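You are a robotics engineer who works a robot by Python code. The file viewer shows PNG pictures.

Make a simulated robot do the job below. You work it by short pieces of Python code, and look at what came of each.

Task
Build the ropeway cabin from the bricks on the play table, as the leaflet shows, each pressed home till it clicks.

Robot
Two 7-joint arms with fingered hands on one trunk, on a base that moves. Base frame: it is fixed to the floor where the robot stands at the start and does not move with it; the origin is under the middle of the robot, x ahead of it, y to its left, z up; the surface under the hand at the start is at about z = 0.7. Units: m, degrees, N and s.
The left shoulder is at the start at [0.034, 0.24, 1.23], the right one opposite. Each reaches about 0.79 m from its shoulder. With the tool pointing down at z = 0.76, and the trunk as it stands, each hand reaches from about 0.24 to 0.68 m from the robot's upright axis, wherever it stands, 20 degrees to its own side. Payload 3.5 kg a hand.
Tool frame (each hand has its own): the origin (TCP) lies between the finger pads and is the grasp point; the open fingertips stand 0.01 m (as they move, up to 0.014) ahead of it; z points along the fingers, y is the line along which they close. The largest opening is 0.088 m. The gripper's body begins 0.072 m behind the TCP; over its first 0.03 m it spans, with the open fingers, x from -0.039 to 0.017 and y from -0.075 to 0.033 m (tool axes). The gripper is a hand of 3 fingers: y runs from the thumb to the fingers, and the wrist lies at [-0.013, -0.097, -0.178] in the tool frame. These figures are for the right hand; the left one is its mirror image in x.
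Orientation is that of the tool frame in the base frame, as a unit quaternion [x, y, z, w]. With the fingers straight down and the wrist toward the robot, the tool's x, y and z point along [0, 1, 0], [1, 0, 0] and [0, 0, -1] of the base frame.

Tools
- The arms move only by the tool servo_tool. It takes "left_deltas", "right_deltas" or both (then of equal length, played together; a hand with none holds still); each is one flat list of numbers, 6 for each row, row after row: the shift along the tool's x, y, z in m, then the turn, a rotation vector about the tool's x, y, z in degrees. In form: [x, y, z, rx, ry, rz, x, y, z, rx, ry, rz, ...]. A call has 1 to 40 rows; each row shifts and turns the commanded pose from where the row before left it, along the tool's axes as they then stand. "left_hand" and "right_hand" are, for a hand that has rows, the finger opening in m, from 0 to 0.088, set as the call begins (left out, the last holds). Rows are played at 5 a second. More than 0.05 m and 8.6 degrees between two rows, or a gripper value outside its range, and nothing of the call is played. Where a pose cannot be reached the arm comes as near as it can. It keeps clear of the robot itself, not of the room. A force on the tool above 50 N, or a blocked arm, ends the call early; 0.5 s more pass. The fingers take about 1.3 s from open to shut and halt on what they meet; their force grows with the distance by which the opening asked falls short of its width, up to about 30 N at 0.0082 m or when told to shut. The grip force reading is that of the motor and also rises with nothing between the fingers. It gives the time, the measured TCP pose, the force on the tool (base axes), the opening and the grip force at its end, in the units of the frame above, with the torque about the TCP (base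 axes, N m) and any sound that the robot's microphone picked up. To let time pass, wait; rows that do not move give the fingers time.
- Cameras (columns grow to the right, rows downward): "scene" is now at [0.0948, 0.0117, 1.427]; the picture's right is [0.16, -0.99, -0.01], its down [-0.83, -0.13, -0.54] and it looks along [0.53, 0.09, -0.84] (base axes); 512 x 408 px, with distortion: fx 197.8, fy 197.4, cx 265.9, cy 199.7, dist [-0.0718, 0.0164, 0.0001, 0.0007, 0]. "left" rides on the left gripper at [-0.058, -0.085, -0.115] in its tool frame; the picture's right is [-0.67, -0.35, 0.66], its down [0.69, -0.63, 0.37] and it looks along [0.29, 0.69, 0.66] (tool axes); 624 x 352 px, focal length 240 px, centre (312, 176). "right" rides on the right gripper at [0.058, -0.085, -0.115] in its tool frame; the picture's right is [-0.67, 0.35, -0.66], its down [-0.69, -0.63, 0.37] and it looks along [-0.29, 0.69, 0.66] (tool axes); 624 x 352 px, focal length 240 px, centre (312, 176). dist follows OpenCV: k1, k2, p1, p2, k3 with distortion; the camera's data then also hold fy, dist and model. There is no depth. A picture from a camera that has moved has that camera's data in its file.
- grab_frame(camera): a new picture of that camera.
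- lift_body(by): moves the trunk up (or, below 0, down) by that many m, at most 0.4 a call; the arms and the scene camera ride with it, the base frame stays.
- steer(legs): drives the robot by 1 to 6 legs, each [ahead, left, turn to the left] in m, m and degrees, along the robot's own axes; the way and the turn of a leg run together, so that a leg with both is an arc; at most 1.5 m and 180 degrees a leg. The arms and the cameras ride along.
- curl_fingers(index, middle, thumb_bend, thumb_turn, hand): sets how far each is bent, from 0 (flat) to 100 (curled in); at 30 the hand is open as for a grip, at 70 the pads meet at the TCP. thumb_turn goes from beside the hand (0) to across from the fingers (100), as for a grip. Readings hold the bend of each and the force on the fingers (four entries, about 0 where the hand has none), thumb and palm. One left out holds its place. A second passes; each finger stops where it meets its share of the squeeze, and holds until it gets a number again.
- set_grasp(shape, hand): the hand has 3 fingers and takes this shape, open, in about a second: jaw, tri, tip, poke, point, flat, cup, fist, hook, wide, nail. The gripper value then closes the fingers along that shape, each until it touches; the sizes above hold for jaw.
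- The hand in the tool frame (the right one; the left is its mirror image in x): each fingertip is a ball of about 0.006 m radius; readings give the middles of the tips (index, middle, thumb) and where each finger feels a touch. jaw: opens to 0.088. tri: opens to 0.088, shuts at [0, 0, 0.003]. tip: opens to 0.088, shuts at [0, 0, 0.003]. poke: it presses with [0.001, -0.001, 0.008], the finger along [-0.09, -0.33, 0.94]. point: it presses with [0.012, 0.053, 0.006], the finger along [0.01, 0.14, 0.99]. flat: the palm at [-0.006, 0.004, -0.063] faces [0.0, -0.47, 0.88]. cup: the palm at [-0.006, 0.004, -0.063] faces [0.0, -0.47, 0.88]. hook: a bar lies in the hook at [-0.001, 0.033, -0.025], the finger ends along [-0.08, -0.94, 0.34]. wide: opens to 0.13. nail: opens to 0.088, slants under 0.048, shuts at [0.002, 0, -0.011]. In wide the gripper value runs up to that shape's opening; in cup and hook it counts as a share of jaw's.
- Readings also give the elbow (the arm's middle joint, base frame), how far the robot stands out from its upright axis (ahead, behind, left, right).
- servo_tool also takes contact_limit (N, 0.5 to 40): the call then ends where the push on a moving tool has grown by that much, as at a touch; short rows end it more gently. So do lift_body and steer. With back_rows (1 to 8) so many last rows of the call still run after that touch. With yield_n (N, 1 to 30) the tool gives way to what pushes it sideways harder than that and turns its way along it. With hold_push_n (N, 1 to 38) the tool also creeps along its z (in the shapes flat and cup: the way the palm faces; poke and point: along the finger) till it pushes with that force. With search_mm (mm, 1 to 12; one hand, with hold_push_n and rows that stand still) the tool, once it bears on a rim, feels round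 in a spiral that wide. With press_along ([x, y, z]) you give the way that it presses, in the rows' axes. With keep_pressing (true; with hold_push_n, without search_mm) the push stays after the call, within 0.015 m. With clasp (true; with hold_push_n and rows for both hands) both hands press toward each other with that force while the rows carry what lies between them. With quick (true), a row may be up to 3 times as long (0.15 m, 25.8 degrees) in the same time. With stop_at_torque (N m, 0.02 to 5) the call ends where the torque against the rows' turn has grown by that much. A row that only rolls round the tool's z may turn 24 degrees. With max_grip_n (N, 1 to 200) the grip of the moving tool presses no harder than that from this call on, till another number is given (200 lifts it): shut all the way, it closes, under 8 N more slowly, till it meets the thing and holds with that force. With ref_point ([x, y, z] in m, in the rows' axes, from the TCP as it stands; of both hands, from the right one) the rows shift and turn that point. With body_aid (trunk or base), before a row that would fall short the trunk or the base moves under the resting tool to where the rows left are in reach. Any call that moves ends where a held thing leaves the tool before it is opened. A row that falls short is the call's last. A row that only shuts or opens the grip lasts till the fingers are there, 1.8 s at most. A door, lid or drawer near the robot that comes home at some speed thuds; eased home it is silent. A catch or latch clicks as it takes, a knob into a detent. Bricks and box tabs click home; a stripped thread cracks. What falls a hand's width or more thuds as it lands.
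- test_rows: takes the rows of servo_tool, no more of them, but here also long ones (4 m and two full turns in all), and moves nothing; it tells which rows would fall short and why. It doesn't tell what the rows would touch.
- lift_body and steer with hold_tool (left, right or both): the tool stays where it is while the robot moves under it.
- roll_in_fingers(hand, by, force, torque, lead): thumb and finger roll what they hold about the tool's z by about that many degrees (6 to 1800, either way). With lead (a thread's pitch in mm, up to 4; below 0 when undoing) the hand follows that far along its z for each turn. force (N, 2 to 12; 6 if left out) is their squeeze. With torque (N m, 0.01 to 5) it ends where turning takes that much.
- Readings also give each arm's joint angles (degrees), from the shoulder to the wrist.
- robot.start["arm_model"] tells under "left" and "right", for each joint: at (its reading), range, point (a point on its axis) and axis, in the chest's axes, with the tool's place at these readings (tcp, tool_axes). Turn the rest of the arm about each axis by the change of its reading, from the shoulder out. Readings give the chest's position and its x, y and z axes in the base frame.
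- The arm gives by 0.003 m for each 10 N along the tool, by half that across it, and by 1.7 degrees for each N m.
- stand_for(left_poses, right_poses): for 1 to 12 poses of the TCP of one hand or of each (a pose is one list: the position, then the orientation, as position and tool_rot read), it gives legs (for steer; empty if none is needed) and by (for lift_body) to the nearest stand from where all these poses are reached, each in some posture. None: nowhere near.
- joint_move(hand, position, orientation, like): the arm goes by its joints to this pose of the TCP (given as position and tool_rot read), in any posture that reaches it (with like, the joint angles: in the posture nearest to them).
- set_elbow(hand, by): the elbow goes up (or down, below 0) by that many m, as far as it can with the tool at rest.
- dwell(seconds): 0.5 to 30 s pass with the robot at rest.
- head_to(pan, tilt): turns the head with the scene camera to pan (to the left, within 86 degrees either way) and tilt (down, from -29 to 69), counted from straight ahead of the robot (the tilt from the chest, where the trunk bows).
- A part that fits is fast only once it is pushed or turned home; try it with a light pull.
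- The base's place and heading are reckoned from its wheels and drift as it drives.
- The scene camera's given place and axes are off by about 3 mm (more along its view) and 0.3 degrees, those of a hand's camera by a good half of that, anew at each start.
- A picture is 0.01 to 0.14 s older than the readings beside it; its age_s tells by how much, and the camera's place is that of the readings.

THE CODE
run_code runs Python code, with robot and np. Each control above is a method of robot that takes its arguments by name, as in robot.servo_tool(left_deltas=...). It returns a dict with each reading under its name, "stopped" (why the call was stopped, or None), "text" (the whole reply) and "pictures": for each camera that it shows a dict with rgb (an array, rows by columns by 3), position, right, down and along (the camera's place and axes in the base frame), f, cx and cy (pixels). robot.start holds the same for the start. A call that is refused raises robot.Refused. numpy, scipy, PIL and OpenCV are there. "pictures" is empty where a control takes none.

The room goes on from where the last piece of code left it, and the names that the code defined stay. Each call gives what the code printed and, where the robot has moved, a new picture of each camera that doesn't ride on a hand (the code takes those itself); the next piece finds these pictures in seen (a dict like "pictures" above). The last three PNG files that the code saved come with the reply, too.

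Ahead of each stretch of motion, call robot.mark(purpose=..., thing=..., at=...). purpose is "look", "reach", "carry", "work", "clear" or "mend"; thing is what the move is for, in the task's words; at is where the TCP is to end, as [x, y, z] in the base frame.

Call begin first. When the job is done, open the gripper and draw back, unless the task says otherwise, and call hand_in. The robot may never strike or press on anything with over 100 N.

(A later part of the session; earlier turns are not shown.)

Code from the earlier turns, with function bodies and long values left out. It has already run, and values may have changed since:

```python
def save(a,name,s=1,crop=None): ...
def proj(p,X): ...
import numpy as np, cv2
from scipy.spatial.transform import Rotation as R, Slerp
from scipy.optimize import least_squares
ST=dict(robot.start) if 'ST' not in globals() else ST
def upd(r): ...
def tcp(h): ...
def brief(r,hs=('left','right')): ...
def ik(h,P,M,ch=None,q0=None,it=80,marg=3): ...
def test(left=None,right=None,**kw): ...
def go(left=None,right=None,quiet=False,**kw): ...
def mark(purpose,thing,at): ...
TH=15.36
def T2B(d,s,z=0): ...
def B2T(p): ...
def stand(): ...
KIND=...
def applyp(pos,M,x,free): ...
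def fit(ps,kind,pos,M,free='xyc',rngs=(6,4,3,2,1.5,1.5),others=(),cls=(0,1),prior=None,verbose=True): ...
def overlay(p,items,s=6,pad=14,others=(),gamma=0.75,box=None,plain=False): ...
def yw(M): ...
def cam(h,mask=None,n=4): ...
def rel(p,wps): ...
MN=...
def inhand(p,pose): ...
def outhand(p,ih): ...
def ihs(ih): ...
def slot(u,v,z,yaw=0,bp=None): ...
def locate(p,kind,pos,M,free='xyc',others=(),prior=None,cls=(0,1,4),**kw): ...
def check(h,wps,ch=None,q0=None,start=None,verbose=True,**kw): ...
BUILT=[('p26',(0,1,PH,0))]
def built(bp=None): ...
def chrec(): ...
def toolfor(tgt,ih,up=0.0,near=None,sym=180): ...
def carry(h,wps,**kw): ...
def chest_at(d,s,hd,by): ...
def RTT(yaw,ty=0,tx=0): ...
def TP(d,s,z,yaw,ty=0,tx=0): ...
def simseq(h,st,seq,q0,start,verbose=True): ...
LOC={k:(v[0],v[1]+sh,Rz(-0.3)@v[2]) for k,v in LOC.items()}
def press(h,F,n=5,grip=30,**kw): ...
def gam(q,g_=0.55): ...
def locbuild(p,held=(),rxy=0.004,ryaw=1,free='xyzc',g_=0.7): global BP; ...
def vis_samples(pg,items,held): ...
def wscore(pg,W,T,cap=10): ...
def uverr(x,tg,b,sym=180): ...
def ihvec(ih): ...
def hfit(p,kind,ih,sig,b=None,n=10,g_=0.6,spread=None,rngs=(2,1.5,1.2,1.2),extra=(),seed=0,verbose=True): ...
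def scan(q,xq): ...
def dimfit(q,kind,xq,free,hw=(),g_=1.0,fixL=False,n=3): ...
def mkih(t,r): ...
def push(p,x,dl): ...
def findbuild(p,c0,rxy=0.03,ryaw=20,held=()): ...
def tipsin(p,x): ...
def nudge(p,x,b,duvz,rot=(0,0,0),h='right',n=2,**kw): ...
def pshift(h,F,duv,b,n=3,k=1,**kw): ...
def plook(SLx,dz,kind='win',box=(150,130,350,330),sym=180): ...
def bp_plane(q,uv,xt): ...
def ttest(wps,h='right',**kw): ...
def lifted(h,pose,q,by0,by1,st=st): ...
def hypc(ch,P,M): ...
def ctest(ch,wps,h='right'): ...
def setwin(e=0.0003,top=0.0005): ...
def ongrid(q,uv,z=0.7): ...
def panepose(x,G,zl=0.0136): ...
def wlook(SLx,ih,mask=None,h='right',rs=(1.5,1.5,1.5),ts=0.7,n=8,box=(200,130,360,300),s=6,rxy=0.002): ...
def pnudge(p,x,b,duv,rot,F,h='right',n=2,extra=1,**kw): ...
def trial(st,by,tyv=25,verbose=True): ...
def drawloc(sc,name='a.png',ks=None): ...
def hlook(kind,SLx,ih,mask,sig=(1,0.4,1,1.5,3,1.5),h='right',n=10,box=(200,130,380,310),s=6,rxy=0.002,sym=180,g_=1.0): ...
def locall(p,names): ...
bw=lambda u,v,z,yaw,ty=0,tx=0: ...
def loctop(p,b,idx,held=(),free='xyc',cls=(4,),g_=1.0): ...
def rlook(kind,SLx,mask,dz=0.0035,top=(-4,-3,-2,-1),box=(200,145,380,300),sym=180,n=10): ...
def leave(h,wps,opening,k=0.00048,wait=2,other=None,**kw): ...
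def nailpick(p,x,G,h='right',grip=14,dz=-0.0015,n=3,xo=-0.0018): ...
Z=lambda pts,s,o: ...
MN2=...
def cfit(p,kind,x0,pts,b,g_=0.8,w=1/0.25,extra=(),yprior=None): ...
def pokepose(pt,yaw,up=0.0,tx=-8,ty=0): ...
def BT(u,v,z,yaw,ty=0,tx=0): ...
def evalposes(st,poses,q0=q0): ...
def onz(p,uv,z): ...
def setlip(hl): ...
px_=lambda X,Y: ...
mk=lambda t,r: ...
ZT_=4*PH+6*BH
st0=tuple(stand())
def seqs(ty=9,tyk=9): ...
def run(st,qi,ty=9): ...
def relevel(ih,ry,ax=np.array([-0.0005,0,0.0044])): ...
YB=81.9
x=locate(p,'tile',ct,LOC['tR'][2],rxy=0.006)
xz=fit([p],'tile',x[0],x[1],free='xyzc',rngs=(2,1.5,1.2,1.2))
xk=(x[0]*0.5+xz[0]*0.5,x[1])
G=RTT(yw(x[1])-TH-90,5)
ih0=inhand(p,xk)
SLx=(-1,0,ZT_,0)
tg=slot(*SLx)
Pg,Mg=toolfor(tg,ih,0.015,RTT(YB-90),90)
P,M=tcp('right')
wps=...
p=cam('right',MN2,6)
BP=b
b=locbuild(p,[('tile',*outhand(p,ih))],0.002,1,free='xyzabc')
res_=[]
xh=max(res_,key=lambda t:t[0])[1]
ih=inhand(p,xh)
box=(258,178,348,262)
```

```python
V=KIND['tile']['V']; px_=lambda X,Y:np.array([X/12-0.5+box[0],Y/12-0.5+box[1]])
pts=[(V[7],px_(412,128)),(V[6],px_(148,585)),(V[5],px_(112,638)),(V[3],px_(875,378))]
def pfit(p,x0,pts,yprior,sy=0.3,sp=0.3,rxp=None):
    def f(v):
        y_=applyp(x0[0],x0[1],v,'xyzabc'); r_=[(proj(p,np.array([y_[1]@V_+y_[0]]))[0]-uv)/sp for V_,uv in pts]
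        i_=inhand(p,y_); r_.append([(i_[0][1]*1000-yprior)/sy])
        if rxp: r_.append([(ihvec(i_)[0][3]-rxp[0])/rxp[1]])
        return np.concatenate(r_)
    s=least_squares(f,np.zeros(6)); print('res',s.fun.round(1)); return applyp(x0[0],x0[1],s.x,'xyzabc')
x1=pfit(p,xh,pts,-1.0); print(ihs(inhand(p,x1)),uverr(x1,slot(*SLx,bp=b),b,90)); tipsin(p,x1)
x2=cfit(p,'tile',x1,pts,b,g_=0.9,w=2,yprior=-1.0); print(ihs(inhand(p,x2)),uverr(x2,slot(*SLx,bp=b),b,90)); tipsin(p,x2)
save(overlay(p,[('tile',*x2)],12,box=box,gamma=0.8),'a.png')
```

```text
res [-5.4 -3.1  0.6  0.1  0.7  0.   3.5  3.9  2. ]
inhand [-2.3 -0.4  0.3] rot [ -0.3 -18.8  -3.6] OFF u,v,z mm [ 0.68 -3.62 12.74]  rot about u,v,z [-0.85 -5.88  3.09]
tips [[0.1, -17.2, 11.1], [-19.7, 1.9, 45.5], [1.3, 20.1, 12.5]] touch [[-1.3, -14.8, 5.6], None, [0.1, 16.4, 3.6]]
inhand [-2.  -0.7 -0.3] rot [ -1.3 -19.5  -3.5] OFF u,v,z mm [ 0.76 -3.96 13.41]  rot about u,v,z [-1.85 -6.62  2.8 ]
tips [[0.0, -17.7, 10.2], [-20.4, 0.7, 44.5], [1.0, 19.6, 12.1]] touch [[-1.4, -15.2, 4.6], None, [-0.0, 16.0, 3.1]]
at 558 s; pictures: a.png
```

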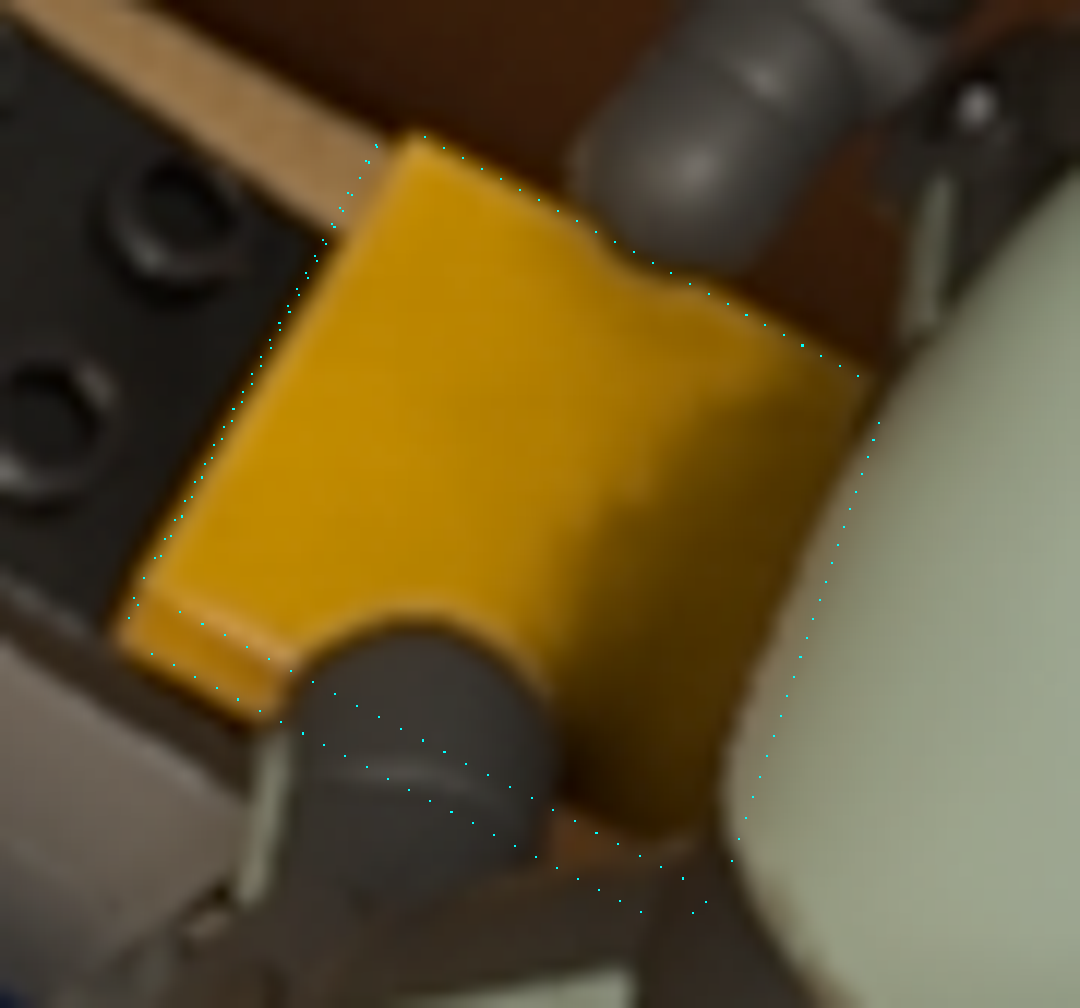

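```python
pts=pts[:3]
x0=outhand(p,mk((-3,-0.8,0),(0,-19,0)))
x2=cfit(p,'tile',x0,pts,b,g_=0.9,w=3,yprior=-1.0); x2=cfit(p,'tile',x2,pts,b,g_=0.9,w=2,yprior=-1.0); print(ihs(inhand(p,x2)),uverr(x2,slot(*SLx,bp=b),b,90)); tipsin(p,x2)
save(overlay(p,[('tile',*x2)],12,box=box,gamma=0.8),'a.png')
```

```text
inhand [-2.6 -1.   0.3] rot [ -1.7 -18.7  -1. ] OFF u,v,z mm [ 0.34 -4.26 12.69]  rot about u,v,z [-1.92 -5.84  0.37]
tips [[1.3, -18.0, 10.9], [-19.5, -0.4, 45.6], [0.6, 19.3, 12.9]] touch [[-0.3, -15.6, 5.4], None, [-0.3, 15.7, 3.9]]
at 558 s; pictures: a.png
```

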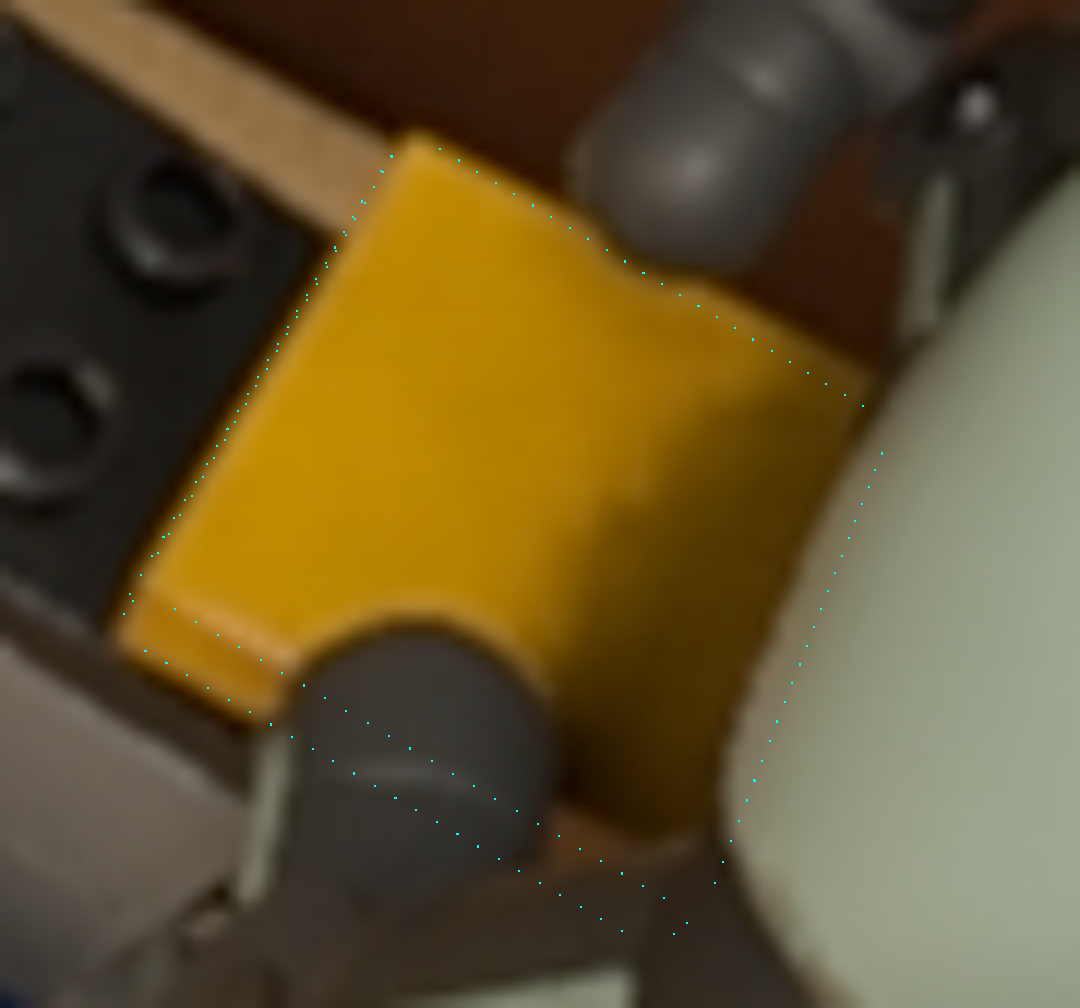

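```python
from scipy.ndimage import map_coordinates
def efit(p,kind,x0,E,yprior,sy=0.3,sp=0.2,refine=1.0,rxp=(-0.5,2.5),zfix=None):
    V=KIND[kind]['V']; img=p['rgb'].astype(float)
    def line(y_,a,c):
        A,B=proj(p,np.array([y_[1]@V[a]+y_[0],y_[1]@V[c]+y_[0]])); t=(B-A)/np.linalg.norm(B-A); return A,t,np.array([-t[1],t[0]])
    O=[]
    for a,c,uv in E:
        if refine:
            A,t,n=line(x0,a,c); s=np.arange(-refine-0.5,refine+0.51,0.1)
            pr=np.mean([[map_coordinates(img[...,k],[uv[1]+s*n[1]+j*t[1],uv[0]+s*n[0]+j*t[0]],order=3,mode='nearest') for k in range(3)] for j in (-1.5,-0.75,0,0.75,1.5)],0)
            gr=np.linalg.norm(pr[:,10:]-pr[:,:-10],axis=0); i=np.argmax(gr); sh=s[i+5]
            if 0<i<len(gr)-1: uv=uv+sh*n
        O.append((a,c,uv))
    def f(v):
        y_=applyp(x0[0],x0[1],v,'xyzabc'); r_=[]
        for a,c,uv in O:
            A,t,n=line(y_,a,c); r_.append((uv-A)@n/sp)
        i_=inhand(p,y_); r_.append((i_[0][1]*1000-yprior)/sy); r_.append((ihvec(i_)[0][3]-rxp[0])/rxp[1])
        if zfix: r_.append(((y_[0]-zfix[0][0])@zfix[0][1][:,2]*1000-zfix[1])/zfix[2])
        return np.array(r_)
    s=least_squares(f,np.zeros(6),loss='soft_l1'); print('res',s.fun.round(1)); return applyp(x0[0],x0[1],s.x,'xyzabc')
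E=[(7,3,px_(*q)) for q in [(450,146),(545,195),(745,300),(840,358)]]+[(7,6,px_(*q)) for q in [(372,190),(300,315),(235,425),(170,540)]]+[(6,2,px_(*q)) for q in [(175,603),(270,655),(580,812),(625,834)]]+[(5,1,px_(*q)) for q in [(145,660),(245,715)]]
x0=outhand(p,mk((-3,-0.8,0),(0,-25,0)))
x2=efit(p,'tile',x0,E,-1.0); print(ihs(inhand(p,x2)),uverr(x2,slot(*SLx,bp=b),b,90)); tipsin(p,x2)
save(overlay(p,[('tile',*x2)],12,box=box,gamma=0.8),'a.png')
```

```text
res [-1.1 -1.4  0.7  0.8 -1.7  0.5  0.5 -0.1  0.1  1.5 -0.7 -1.2  0.1  1.1
 -0.4 -0.3]
inhand [-3.  -1.1 -1.2] rot [ -1.3 -26.8   0.1] OFF u,v,z mm [-0.33 -4.35 14.03]  rot about u,v,z [ -1.4  -13.91  -0.7 ]
tips [[0.9, -17.9, 10.1], [-24.7, -0.4, 41.2], [-0.5, 19.3, 11.5]] touch [[0.2, -15.6, 4.3], None, [-0.1, 15.6, 2.5]]
at 558 s; pictures: a.png
```

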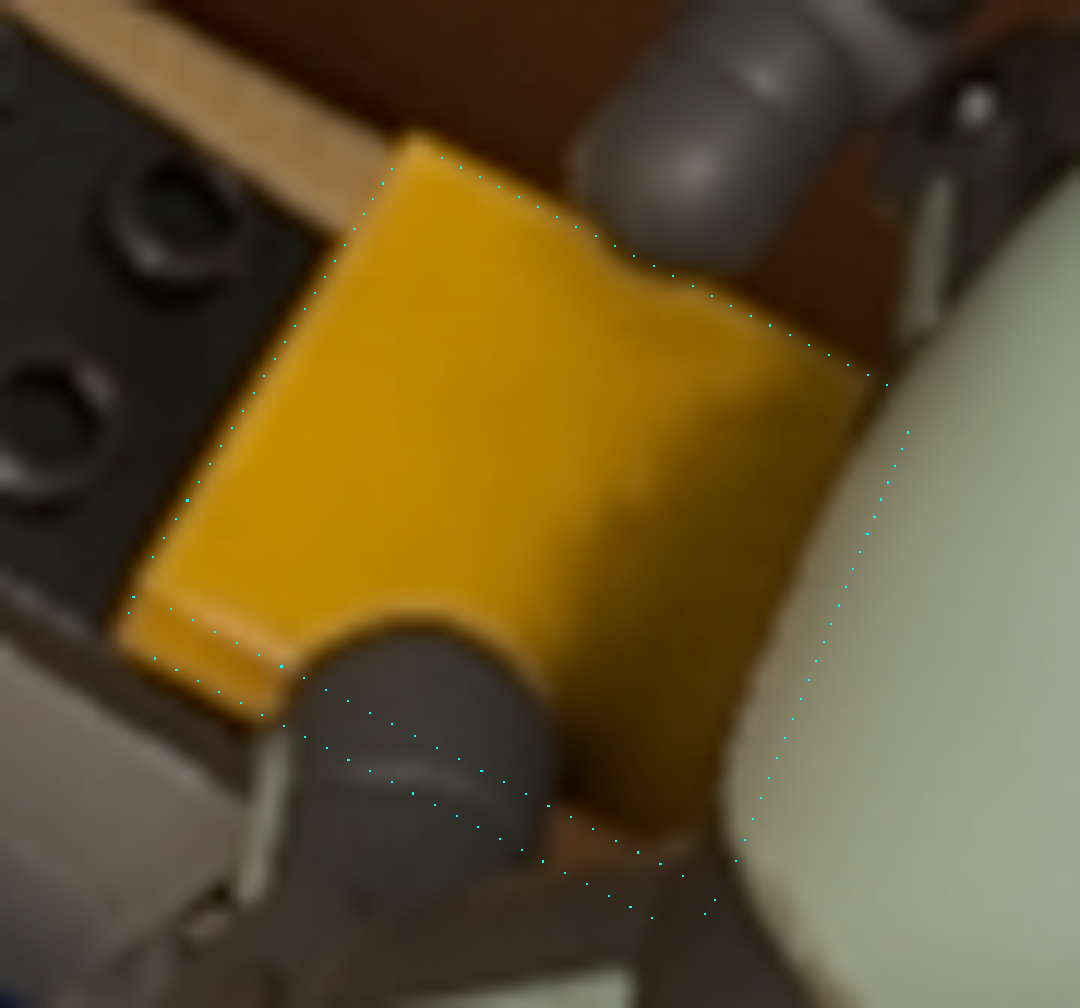

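```python
xh=x2; ih=inhand(p,xh)
AX=np.array([0,0,0.0038])
ihl=relevel(ih,-23.5,AX); print(ihs(ihl))
tg=slot(*SLx,bp=b); Pg,Mg=toolfor((tg[0]+b[1][:,2]*0.0066,tg[1]),ihl,0,p['M'],90)
wps=rel(p,[(Pg+[0,0,0.003],Mg),(Pg,Mg)]); print(((Pg-p['tcp'])*1000).round(1),R.from_matrix(Mg@p['M'].T).as_rotvec(degrees=True).round(1))
print(test(right=wps,wmax=5)['text'][:40])
go(right=wps,vmax=0.012,amax=0.006,blend=0.002,wmax=5)
def tlook(ih,SLx,yp=-1.0,box=(225,160,365,290),s=7,**kw):
    p=cam('right',MN2,8); x0=outhand(p,ih); b=locbuild(p,[('tile',*x0)],0.002,1,free='xyzabc')
    V=KIND['tile']['V']; x_=x0
    for it in range(3):
        E=[]
        for a,c,ts in [(7,3,(0.1,0.2,0.3,0.72,0.8,0.88)),(7,6,(0.12,0.35,0.5,0.65,0.8,0.92)),(6,2,(0.05,0.13,0.21,0.82,0.9)),(5,1,(0.06,0.14,0.22))]:
            for t in ts: E.append((a,c,proj(p,np.array([x_[1]@(V[a]*(1-t)+V[c]*t)+x_[0]]))[0]))
        import io,contextlib
        with contextlib.redirect_stdout(io.StringIO() if it<2 else __import__('sys').stdout): x_=efit(p,'tile',x_,E,yp,refine=1.5 if it==0 else 1.0,**kw)
    print(ihs(inhand(p,x_)),uverr(x_,slot(*SLx,bp=b),b,90)); tipsin(p,x_)
    save(overlay(p,[('tile',*x_),('base',*b)]+built(b),s,box=box,gamma=0.7),'a.png'); return p,x_,b,inhand(p,x_)
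p,xh,b,ih=tlook(ih,SLx)
```

```text
inhand [-2.8 -1.1 -1.1] rot [ -1.3 -23.5   0.1]
[ 4.2  0.7 -6.9] [10.3  2.8  0.7]
5 rows: every row is in reach
right fingertips at the last pose, as now bent (base frame): [[0.889, -0.245, 0.856], [0.874, -0.272, 0.889], [0.851, -0.251, 0.858]]
every row is in reach
right fingertips a
t 559.6 stopped None {'right_touch': [[-0.0012, 0.015, -0.0057], None, [-0.0023, -0.0174, -0.0044]], "right joints allow a turn about the tool's z of": [110.0, -50.0], 'stops so far': 3}
  right [ 0.87  -0.245  0.846] yaw 8.2 z [-0.078  0.397 -0.915] F [-0.2, 0.3, -1.5] M [0.01, -0.01, 0.0] op 0.0239 g 14.4 ff [12.5, 0.0, 0.0, 0.1, 12.1, 0.0]
   err mm [-0.4 -0.9 -0. ] deg [ 0.31 -0.01 -0.11] q [-18.0, 69.1, 37.7, 72.7, 102.9, -60.8, 32.0] n 4
coarse build 0.65 [-0.001  0.     0.   ]
build [ 0.4795 -0.4514  0.6989] yaw 82.71 n 1568 med 0.37
res [ 0.1 -0.5 -0.  -0.3 -0.3  1.1 -1.5  0.7  0.3  0.4  0.  -0.4 -0.4  0.1
  0.5  0.9 -4.1  0.   0.   0.5 -0.3 -0.8]
inhand [-2.9 -1.1 -1. ] rot [ -2.6 -25.7  -0.1] OFF u,v,z mm [-0.38 -0.09  6.21]  rot about u,v,z [-1.5  -2.29 -0.21]
tips [[1.0, -18.1, 9.8], [-24.0, -1.3, 41.8], [-0.4, 19.1, 12.1]] touch [[-0.4, -16.3, 4.3], None, [-1.1, 16.1, 4.1]]
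at 560 s; pictures: scene, a.png
```

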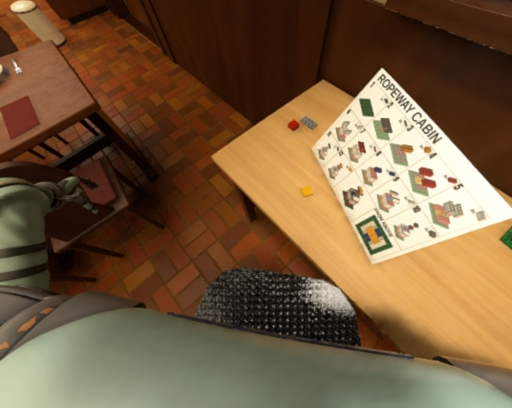

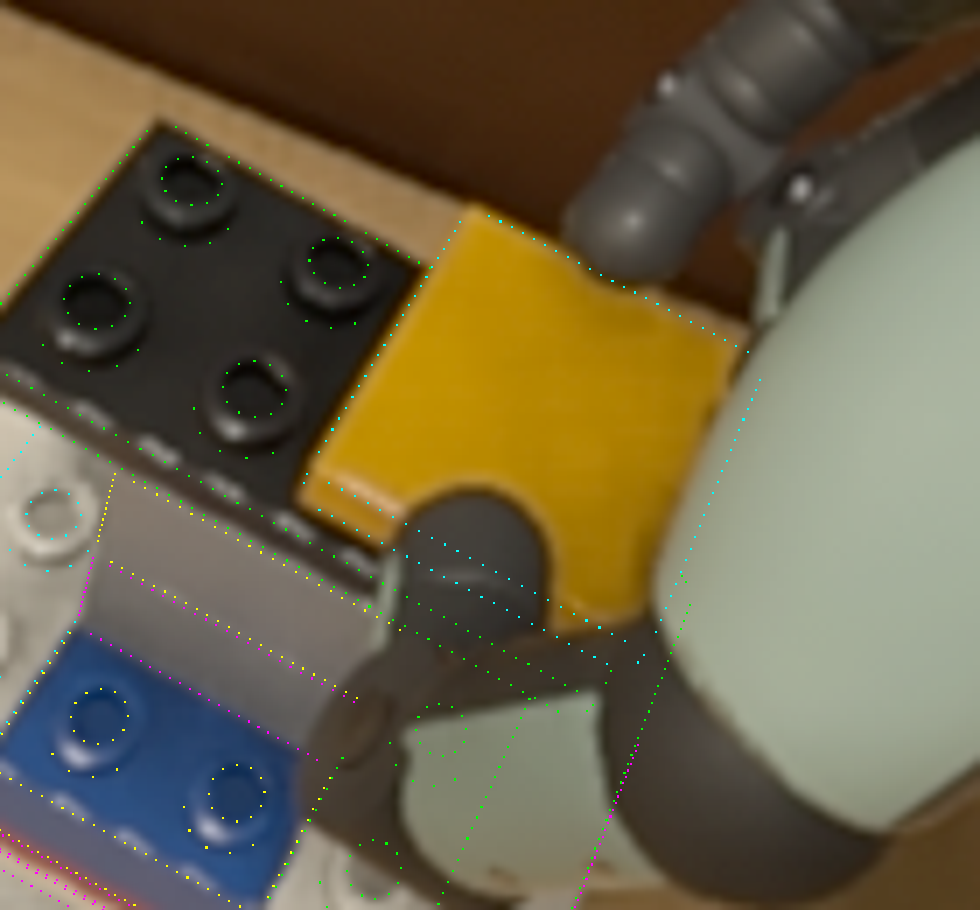

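```python
mark('work','yellow tile',[float(t) for t in tcp('right')[0]-[0,0,0.006]])
pshift('right',4.5,(0.3,0.0),b,n=4)
p,xh,b,ih=tlook(relevel(ih,-24,AX),SLx)
```

```text
t 560.6 stopped None {'left_mean force': [-0.01, 0.05, -0.01], 'right_mean force': [0.5, -0.19, 2.57], 'right_touch': [[-0.0011, 0.0154, -0.0046], None, [-0.0016, -0.0165, -0.0043]], "right joints allow a turn about the tool's z of": [110.0, -50.0], 'stops so far': 3}
  right [ 0.8702 -0.2445  0.8436] yaw 8.2 z [-0.078  0.397 -0.915] F [2.1, 0.4, 6.1] M [0.0, -0.03, 0.04] op 0.0239 g 14.4 ff [15.0, 0.0, 0.0, 0.1, 12.6, 0.1]
HEARD None [0.0025, 0.0166, -0.0101]
coarse build 0.65 [ 0.001 -0.001  0.   ]
build [ 0.4803 -0.4524  0.6984] yaw 82.47 n 1563 med 0.37
res [ 0.6 -0.9 -1.3  2.5  0.6 -0.4 -1.3  0.7  0.2  0.2  0.2 -0.3  1.1  0.2
  0.2  0.6 -3.8  0.4 -1.5 -0.5  0.2 -0.8]
inhand [-2.6 -0.9 -0.8] rot [ -2.5 -22.9  -0.2] OFF u,v,z mm [0.33 0.17 3.45]  rot about u,v,z [-1.44  0.79  0.11]
tips [[1.2, -18.0, 9.8], [-22.3, -1.1, 43.0], [-0.2, 19.3, 12.1]] touch [[0.0, -16.5, 3.4], None, [-0.5, 15.4, 4.3]]
at 561 s; pictures: scene, a.png
```

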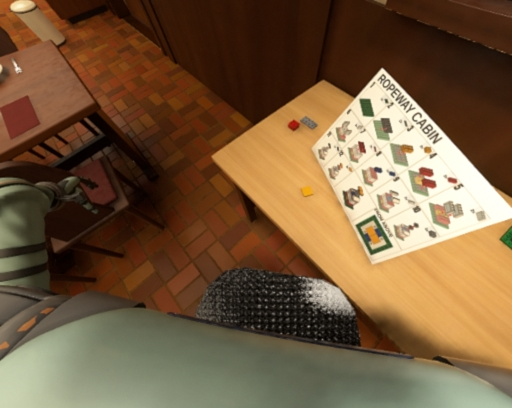

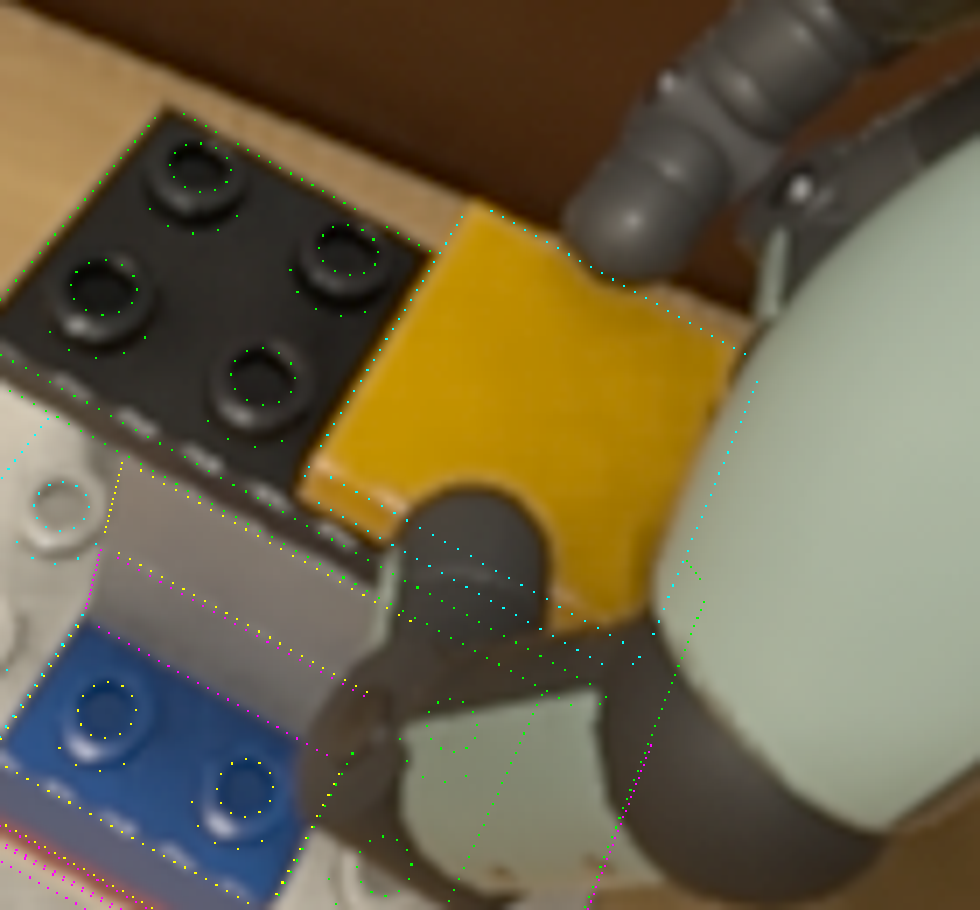

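```python
press('right',19,7,grip=21)
p,xh,b,ih=tlook((ih[0]-[0,0,0.0007],ih[1]),SLx)
```

```text
t 562.4 stopped None {'left_mean force': [0.13, 0.04, 0.03], 'right_mean force': [1.43, -0.74, 14.14], 'right_touch': [[-0.0022, 0.0145, -0.0056], None, [-0.0008, -0.0169, -0.0057]], "right joints allow a turn about the tool's z of": [110.0, -50.0], 'heard': 'click', 'stops so far': 3}
  right [ 0.8706 -0.2442  0.8404] yaw 8.5 z [-0.072  0.396 -0.915] F [3.3, -1.5, 17.4] M [-0.02, -0.12, 0.11] op 0.0254 g 20.9 ff [28.9, 0.1, 0.0, 0.0, 23.1, 0.0]
HEARD click
coarse build 0.64 [ 0.    -0.001  0.   ]
build [ 0.4798 -0.4542  0.7002] yaw 82.39 n 1552 med 0.39
res [ 0.4 -0.1 -0.1 -0.9 -0.4  0.6 -1.   1.   0.5  0.   0.  -0.5 -0.4  0.1
 -1.4  0.3  0.3  0.5  1.6 -0.4 -0.4 -0.6]
inhand [-2.6 -1.1 -2.2] rot [ -1.9 -22.3   1.5] OFF u,v,z mm [ 0.22 -0.31  0.49]  rot about u,v,z [-1.    1.43 -1.07]
tips [[0.9, -19.6, 8.9], [-21.3, -1.1, 41.9], [-0.1, 19.3, 10.5]] touch [[-0.4, -15.7, 2.9], None, [-0.2, 15.7, 4.3]]
at 562 s; pictures: scene, a.png
```

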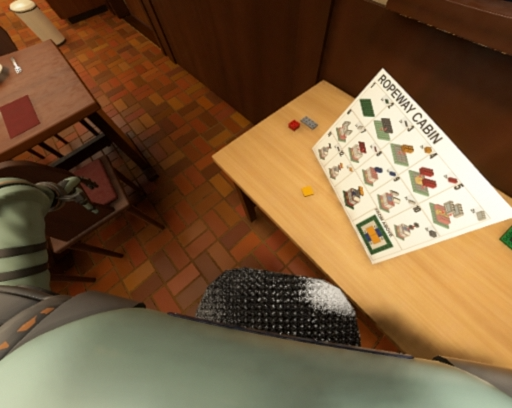

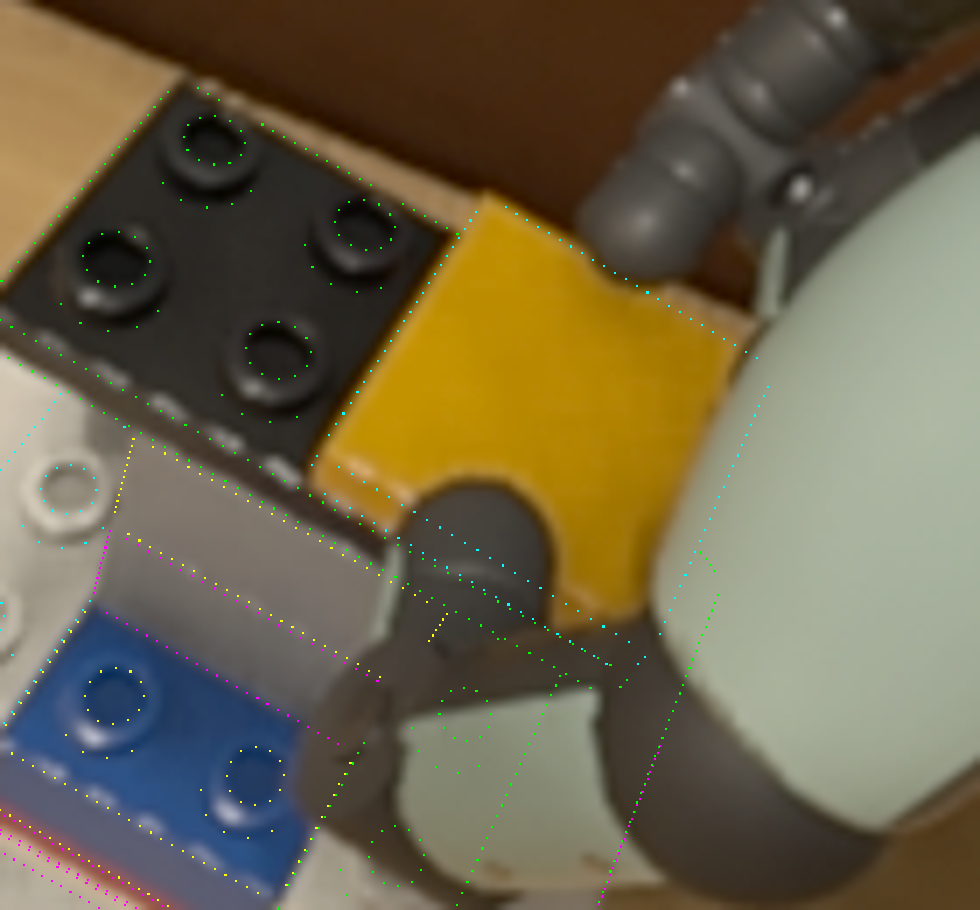

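```python
BUILT.append(('tile',SLx)); YB=82.2
P,M=tcp('right'); q0=np.array(ST['right_joint angles'])
w0=[(P+[0,0,0.026],M),TP(0.42,-0.455,0.868,-2,16),TP(0.30,-0.42,0.83,10,10)]
q,e,w=check('right',w0)
tl=(0.139,0.116)
for by in (-0.024,-0.04,-0.055):
    qq=q
    for bb in np.linspace(-0.131,by,8): qq=ik('right',*w0[-1],ch=chest_at(*st0,bb),q0=qq)[0]
    print(by,qq.round())
    seq=[('pass',[TP(0.2,-0.37,0.80,20,11),TP(0.06,-0.22,0.78,45,22)]),('pass2',[TP(0.04,-0.06,0.785,55,8)]),('hov',[TP(0.08,0.05,0.77,61,5),TP(tl[0]-0.006,tl[1]-0.011,0.75,62.4,4)]),('pick',[TP(*tl,0.696,62.4,4)]),
     ('back',[TP(*tl,0.73,62.4,4),TP(0.085,0.04,0.772,60,6),TP(0.04,-0.06,0.785,55,10)]),('b2',[TP(0.06,-0.22,0.78,45,22)]),('b3',[TP(0.22,-0.375,0.82,18,20)]),('b4',[TP(0.42,-0.42,0.872,-5,23),BT(1.3,0,ZT_+0.014,-90,23.5)]),('pl',[BT(1,0,ZT_,-90,23.5)])]
    simseq('right',(*st0,by),seq,qq,w0[-1])
```

```text
check right ikerr 0.0002 {'leaf': (0.149, 'cam'), 'table': (0.191, 'wr'), 'sill': (0.098, 'wr'), 'wall': (0.104, 'palm')} q [-46.  51.  48. 118.  87. -60.  35.] elbow [-0.058 -0.576  1.016]
-0.024 [-34.  45.  29. 105.  72. -54.  28.]
pass   e 0.000 {'leaf': (0.057, 'palm'), 'sill': (0.255, 'palm'), 'wall': (0.288, 'palm')} [-42.  30.   0. 129.  65. -50.   8.] el [-0.16 -0.53  1.02] reach 0.31
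pass2  e 0.000 {'leaf': (0.053, 'palm'), 'sill': (0.464, 'wr'), 'wall': (0.515, 'palm')} [-22.   7. -20. 129.  29. -77.  23.] el [-0.15 -0.39  0.93] reach 0.30
hov    e 0.000 {'leaf': (0.087, 'wr'), 'sill': (0.404, 'fore'), 'wall': (0.45, 'wr')} [ 14.   0. -18.  91.  28. -73.  20.] el [-0.03 -0.24  0.91] reach 0.45
pick   e 0.000 {'leaf': (0.06, 'wr'), 'sill': (0.405, 'fore'), 'wall': (0.444, 'wr')} [ 17.   1. -20.  77.  24. -59.  16.] el [-0.02 -0.23  0.92] reach 0.50
back   e 0.000 {'leaf': (0.065, 'wr'), 'sill': (0.408, 'fore'), 'wall': (0.444, 'wr')} [-22.   7. -19. 129.  32. -77.  22.] el [-0.15 -0.39  0.93] reach 0.30
b2     e 0.000 {'leaf': (0.053, 'palm'), 'sill': (0.462, 'wr'), 'wall': (0.513, 'wr')} [-42.  30.   0. 129.  65. -50.   8.] el [-0.16 -0.53  1.02] reach 0.31
b3     e 0.000 {'leaf': (0.057, 'palm'), 'sill': (0.32, 'palm'), 'wall': (0.357, 'palm')} [-44.  42.  24. 113.  83. -45.  15.] el [-0.11 -0.57  1.06] reach 0.37
b4     e 0.000 {'leaf': (0.145, 'cam'), 'sill': (0.095, 'wr'), 'wall': (0.103, 'palm')} [ -2.  59.  19.  62.  86. -51.  26.] el [ 0.09 -0.5   1.05] reach 0.53
pl     e 0.000 {'leaf': (0.218, 'cam'), 'sill': (0.098, 'wr'), 'wall': (0.103, 'palm')} [ -1.  57.  19.  59.  87. -50.  23.] el [ 0.09 -0.49  1.05] reach 0.54
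-0.04 [-36.  46.  31. 107.  73. -55.  30.]
pass   e 0.000 {'leaf': (0.057, 'palm'), 'sill': (0.255, 'palm'), 'wall': (0.288, 'palm')} [-44.  30.   2. 132.  65. -51.  10.] el [-0.16 -0.53  1.01] reach 0.29
pass2  e 0.000 {'leaf': (0.053, 'palm'), 'sill': (0.464, 'wr'), 'wall': (0.515, 'palm')} [-21.   8. -21. 133.  30. -81.  25.] el [-0.15 -0.39  0.91] reach 0.29
hov    e 0.000 {'leaf': (0.087, 'wr'), 'sill': (0.404, 'fore'), 'wall': (0.45, 'wr')} [ 14.   1. -19.  95.  29. -77.  22.] el [-0.03 -0.24  0.89] reach 0.44
pick   e 0.000 {'leaf': (0.06, 'wr'), 'sill': (0.405, 'fore'), 'wall': (0.444, 'wr')} [ 16.   2. -20.  82.  25. -63.  19.] el [-0.01 -0.24  0.9 ] reach 0.48
back   e 0.000 {'leaf': (0.065, 'wr'), 'sill': (0.408, 'fore'), 'wall': (0.444, 'wr')} [-21.   8. -19. 133.  33. -81.  25.] el [-0.15 -0.39  0.91] reach 0.29
b2     e 0.000 {'leaf': (0.053, 'palm'), 'sill': (0.462, 'wr'), 'wall': (0.513, 'wr')} [-44.  30.   2. 132.  65. -52.  10.] el [-0.16 -0.53  1.01] reach 0.29
b3     e 0.000 {'leaf': (0.057, 'palm'), 'sill': (0.32, 'palm'), 'wall': (0.357, 'palm')} [-45.  42.  27. 116.  85. -46.  16.] el [-0.11 -0.57  1.06] reach 0.36
b4     e 0.000 {'leaf': (0.145, 'cam'), 'sill': (0.095, 'wr'), 'wall': (0.103, 'palm')} [ -4.  61.  20.  65.  88. -52.  29.] el [ 0.09 -0.51  1.05] reach 0.53
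pl     e 0.000 {'leaf': (0.218, 'cam'), 'sill': (0.098, 'wr'), 'wall': (0.103, 'palm')} [ -3.  59.  20.  62.  88. -51.  26.] el [ 0.09 -0.5   1.04] reach 0.53
-0.055 [-37.  47.  33. 110.  75. -56.  31.]
pass   e 0.000 {'leaf': (0.057, 'palm'), 'sill': (0.255, 'palm'), 'wall': (0.288, 'palm')} [-45.  31.   4. 136.  66. -53.  11.] el [-0.16 -0.54  1.  ] reach 0.28
pass2  e 0.000 {'leaf': (0.053, 'palm'), 'sill': (0.464, 'wr'), 'wall': (0.515, 'palm')} [-21.   9. -21. 137.  31. -85.  28.] el [-0.14 -0.39  0.89] reach 0.27
hov    e 0.000 {'leaf': (0.087, 'wr'), 'sill': (0.404, 'fore'), 'wall': (0.45, 'wr')} [ 14.   1. -19.  99.  30. -81.  25.] el [-0.02 -0.24  0.88] reach 0.42
pick   e 0.000 {'leaf': (0.06, 'wr'), 'sill': (0.405, 'fore'), 'wall': (0.444, 'wr')} [ 16.   2. -21.  87.  26. -67.  21.] el [-0.01 -0.24  0.88] reach 0.47
back   e 0.000 {'leaf': (0.065, 'wr'), 'sill': (0.408, 'fore'), 'wall': (0.444, 'wr')} [-21.   9. -20. 137.  33. -85.  28.] el [-0.14 -0.39  0.9 ] reach 0.27
b2     e 0.000 {'leaf': (0.053, 'palm'), 'sill': (0.462, 'wr'), 'wall': (0.513, 'wr')} [-45.  31.   4. 136.  66. -53.  11.] el [-0.16 -0.54  1.01] reach 0.28
b3     e 0.000 {'leaf': (0.057, 'palm'), 'sill': (0.32, 'palm'), 'wall': (0.357, 'palm')} [-47.  43.  30. 118.  86. -47.  18.] el [-0.11 -0.57  1.05] reach 0.35
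b4     e 0.000 {'leaf': (0.145, 'cam'), 'sill': (0.095, 'wr'), 'wall': (0.103, 'palm')} [ -7.  63.  21.  68.  89. -52.  32.] el [ 0.09 -0.51  1.04] reach 0.52
pl     e 0.000 {'leaf': (0.218, 'cam'), 'sill': (0.098, 'wr'), 'wall': (0.103, 'palm')} [ -6.  61.  21.  66.  89. -51.  29.] el [ 0.09 -0.51  1.04] reach 0.52
at 562 s; pictures: none, as the robot has not moved
```

```python
mark('clear','yellow tile',[float(t) for t in w0[0][0]])
leave('right',w0,0.044,wait=2,vmax=0.035,amax=0.014,blend=0.02)
p=cam('right',MN,4); save(p['rgb'],'b.png',2)
mark('reach','second yellow tile',[float(t) for t in T2B(*tl,0.70)])
r=upd(robot.lift_body(by=0.107,hold_tool='both')); brief(r); print(stand(),chrec(),B2T(tcp('right')[0]),ST['right_joint angles'])
wps=[TP(0.2,-0.37,0.80,20,11),TP(0.06,-0.22,0.78,45,22),TP(0.04,-0.06,0.785,55,8),TP(0.08,0.05,0.77,61,5),TP(tl[0]-0.006,tl[1]-0.011,0.75,62.4,4)]
check('right',wps); print(test(right=wps,vmax=0.047,amax=0.016,blend=0.025)['text'][:60])
```

```text
t 565.2 stopped None {"right joints allow a turn about the tool's z of": [90.0, -100.0], 'stops so far': 3}
  right [ 0.6849 -0.2463  0.8307] yaw 25.2 z [-0.082  0.156 -0.984] F [-0.1, 0.1, -0.2] M [0.0, 0.02, 0.0] op 0.0428 g 0.0 ff [0.0, 0.0, 0.1, 0.1, 0.0, 0.1]
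   err mm [-0.1  1.1  0.7] n 11 [-46.6, 51.0, 49.3, 118.8, 88.1, -60.6, 35.6]
t 567.4 stopped None {'stops so far': 3}
  left [-0.194   0.4588  0.7992] yaw 88.9 z [-0.006 -0.004 -1.   ] F [0.1, 0.1, 0.8] M [0.02, -0.01, 0.01] op 0.0764 g 0.2 ff [0.1, 0.0, 0.0, 0.0, 0.0, 0.1]
  right [ 0.6865 -0.2477  0.8301] yaw 25.2 z [-0.083  0.159 -0.984] F [-0.4, -0.5, 0.5] M [0.02, 0.01, -0.01] op 0.0428 g 0.1 ff [0.0, 0.1, 0.0, 0.1, 0.0, 0.0]
[-0.257 -0.134 38.94 ] (-0.025, np.float64(-0.0055), np.float64(1.2015), np.float64(4.82)) [ 0.30136709 -0.42069447  0.8301    ] [-33.8, 45.2, 29.5, 105.6, 72.6, -56.1, 29.0]
check right ikerr 0.0003 {'leaf': (0.053, 'palm'), 'table': (0.114, 'wr'), 'sill': (0.253, 'palm'), 'wall': (0.287, 'palm')} q [ 14.   0. -18.  92.  28. -74.  21.] elbow [-0.026 -0.245  0.906]
17 rows: every row is in reach
right fingertips at the last pose, as now bent (base frame): [[0.393, 0.243, 0.76], [0.395, 0.211, 0.788], [0.38, 0.187, 0.76]]
every row is in reach
right fingertips at the last pose, as
at 567 s; pictures: scene, b.png
```

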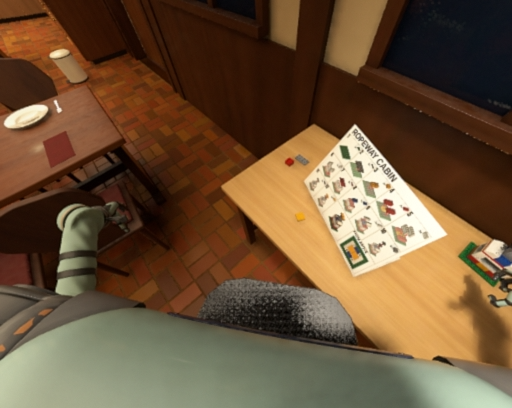

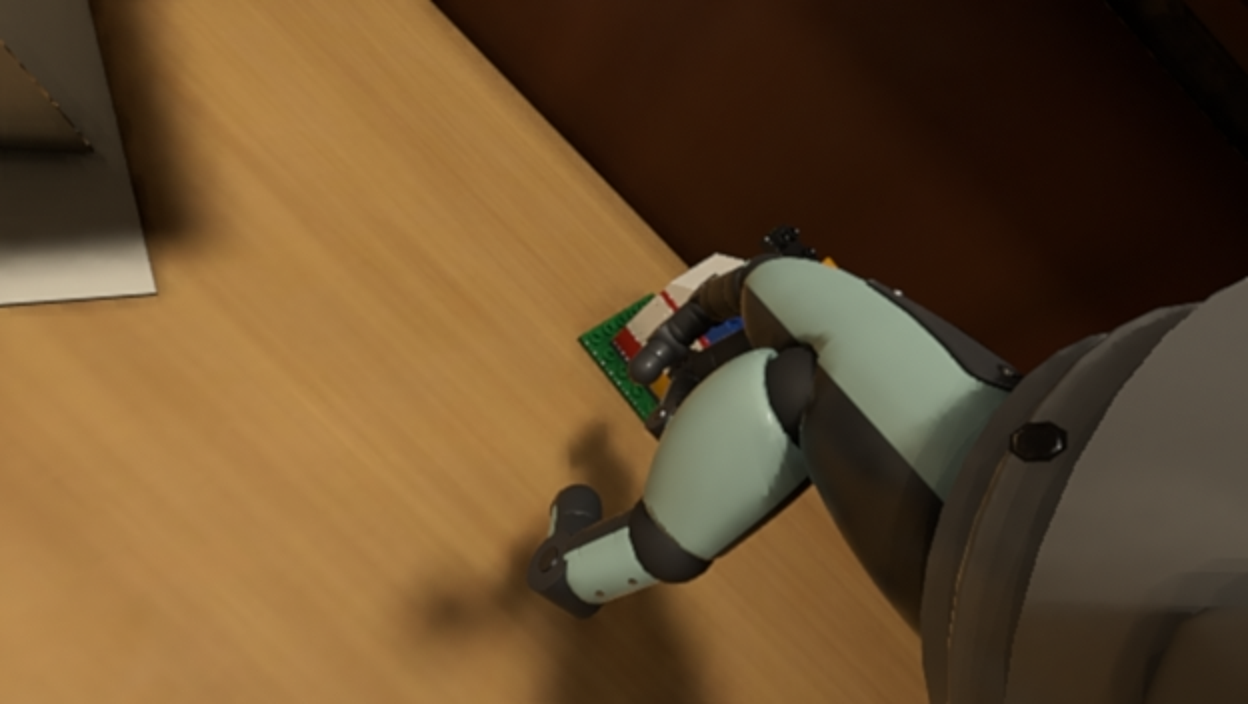

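```python
wps[-2]=TP(0.08,0.05,0.77,61,3); wps[-1]=TP(tl[0]-0.006,tl[1]-0.011,0.75,62.4,2)
carry('right',wps,vmax=0.047,amax=0.016,blend=0.025)
p=cam('right',MN,6); print(B2T(ST['right_elbow']))
x=locate(p,'tile',T2B(*tl,0.7),LOC['tL'][2],rxy=0.012); print(B2T(x[0]),yw(x[1])-TH)
xz=fit([p],'tile',x[0],x[1],free='xyzc',rngs=(2,1.5,1.2,1.2)); print(B2T(xz[0]))
save(overlay(p,[('tile',*x)],7,pad=20),'a.png')
G=RTT(62.4,2); check('right',[(x[0]-[0,0,0.004],G)])
```

```text
check right ikerr 0.0003 {'leaf': (0.053, 'palm'), 'table': (0.115, 'wr'), 'sill': (0.253, 'palm'), 'wall': (0.287, 'palm')} q [ 14.   0. -19.  92.  25. -74.  21.] elbow [-0.029 -0.243  0.906]
t 571.7 stopped None {"right joints allow a turn about the tool's z of": [30.0, -130.0], 'stops so far': 3}
  right [0.3865 0.2175 0.7481] yaw 77.4 z [-0.035  0.008 -0.999] F [-0.6, -1.1, 0.4] M [0.01, 0.01, 0.04] op 0.0428 g 0.0 ff [0.0, 0.1, 0.0, 0.0, 0.0, 0.0]
   err mm [ 1.6  2.9 -1.9] deg [ 0.02  0.07 -0.39] q [18.8, 11.2, -30.7, 91.8, 29.3, -71.5, 35.1] n 17
[ 0.02694324 -0.26297044  0.9201    ]
coarse tile score 0.71 shift [-1.  0.] yaw 0.0
tile pos [0.3879 0.2275 0.7   ] yaw -101.66 up [0. 0.] moved [1.2 0.7 0. ] n 106 med 0.09 in 0.93
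[0.13932407 0.11660833 0.7       ] -117.01827937111965
tile pos [0.3897 0.23   0.6941] yaw -101.77 up [0. 0.] moved [ 1.8  2.5 -5.9] n 108 med 0.07 in 1.00
[0.14175583 0.11856452 0.69411096]
check right ikerr 0.0003 {'leaf': (0.064, 'wr'), 'table': (0.061, 'wr'), 'sill': (0.409, 'fore'), 'wall': (0.447, 'wr')} q [ 22.  10. -33.  77.  25. -57.  31.] elbow [ 0.028 -0.249  0.923]
at 572 s; pictures: scene, a.png
```

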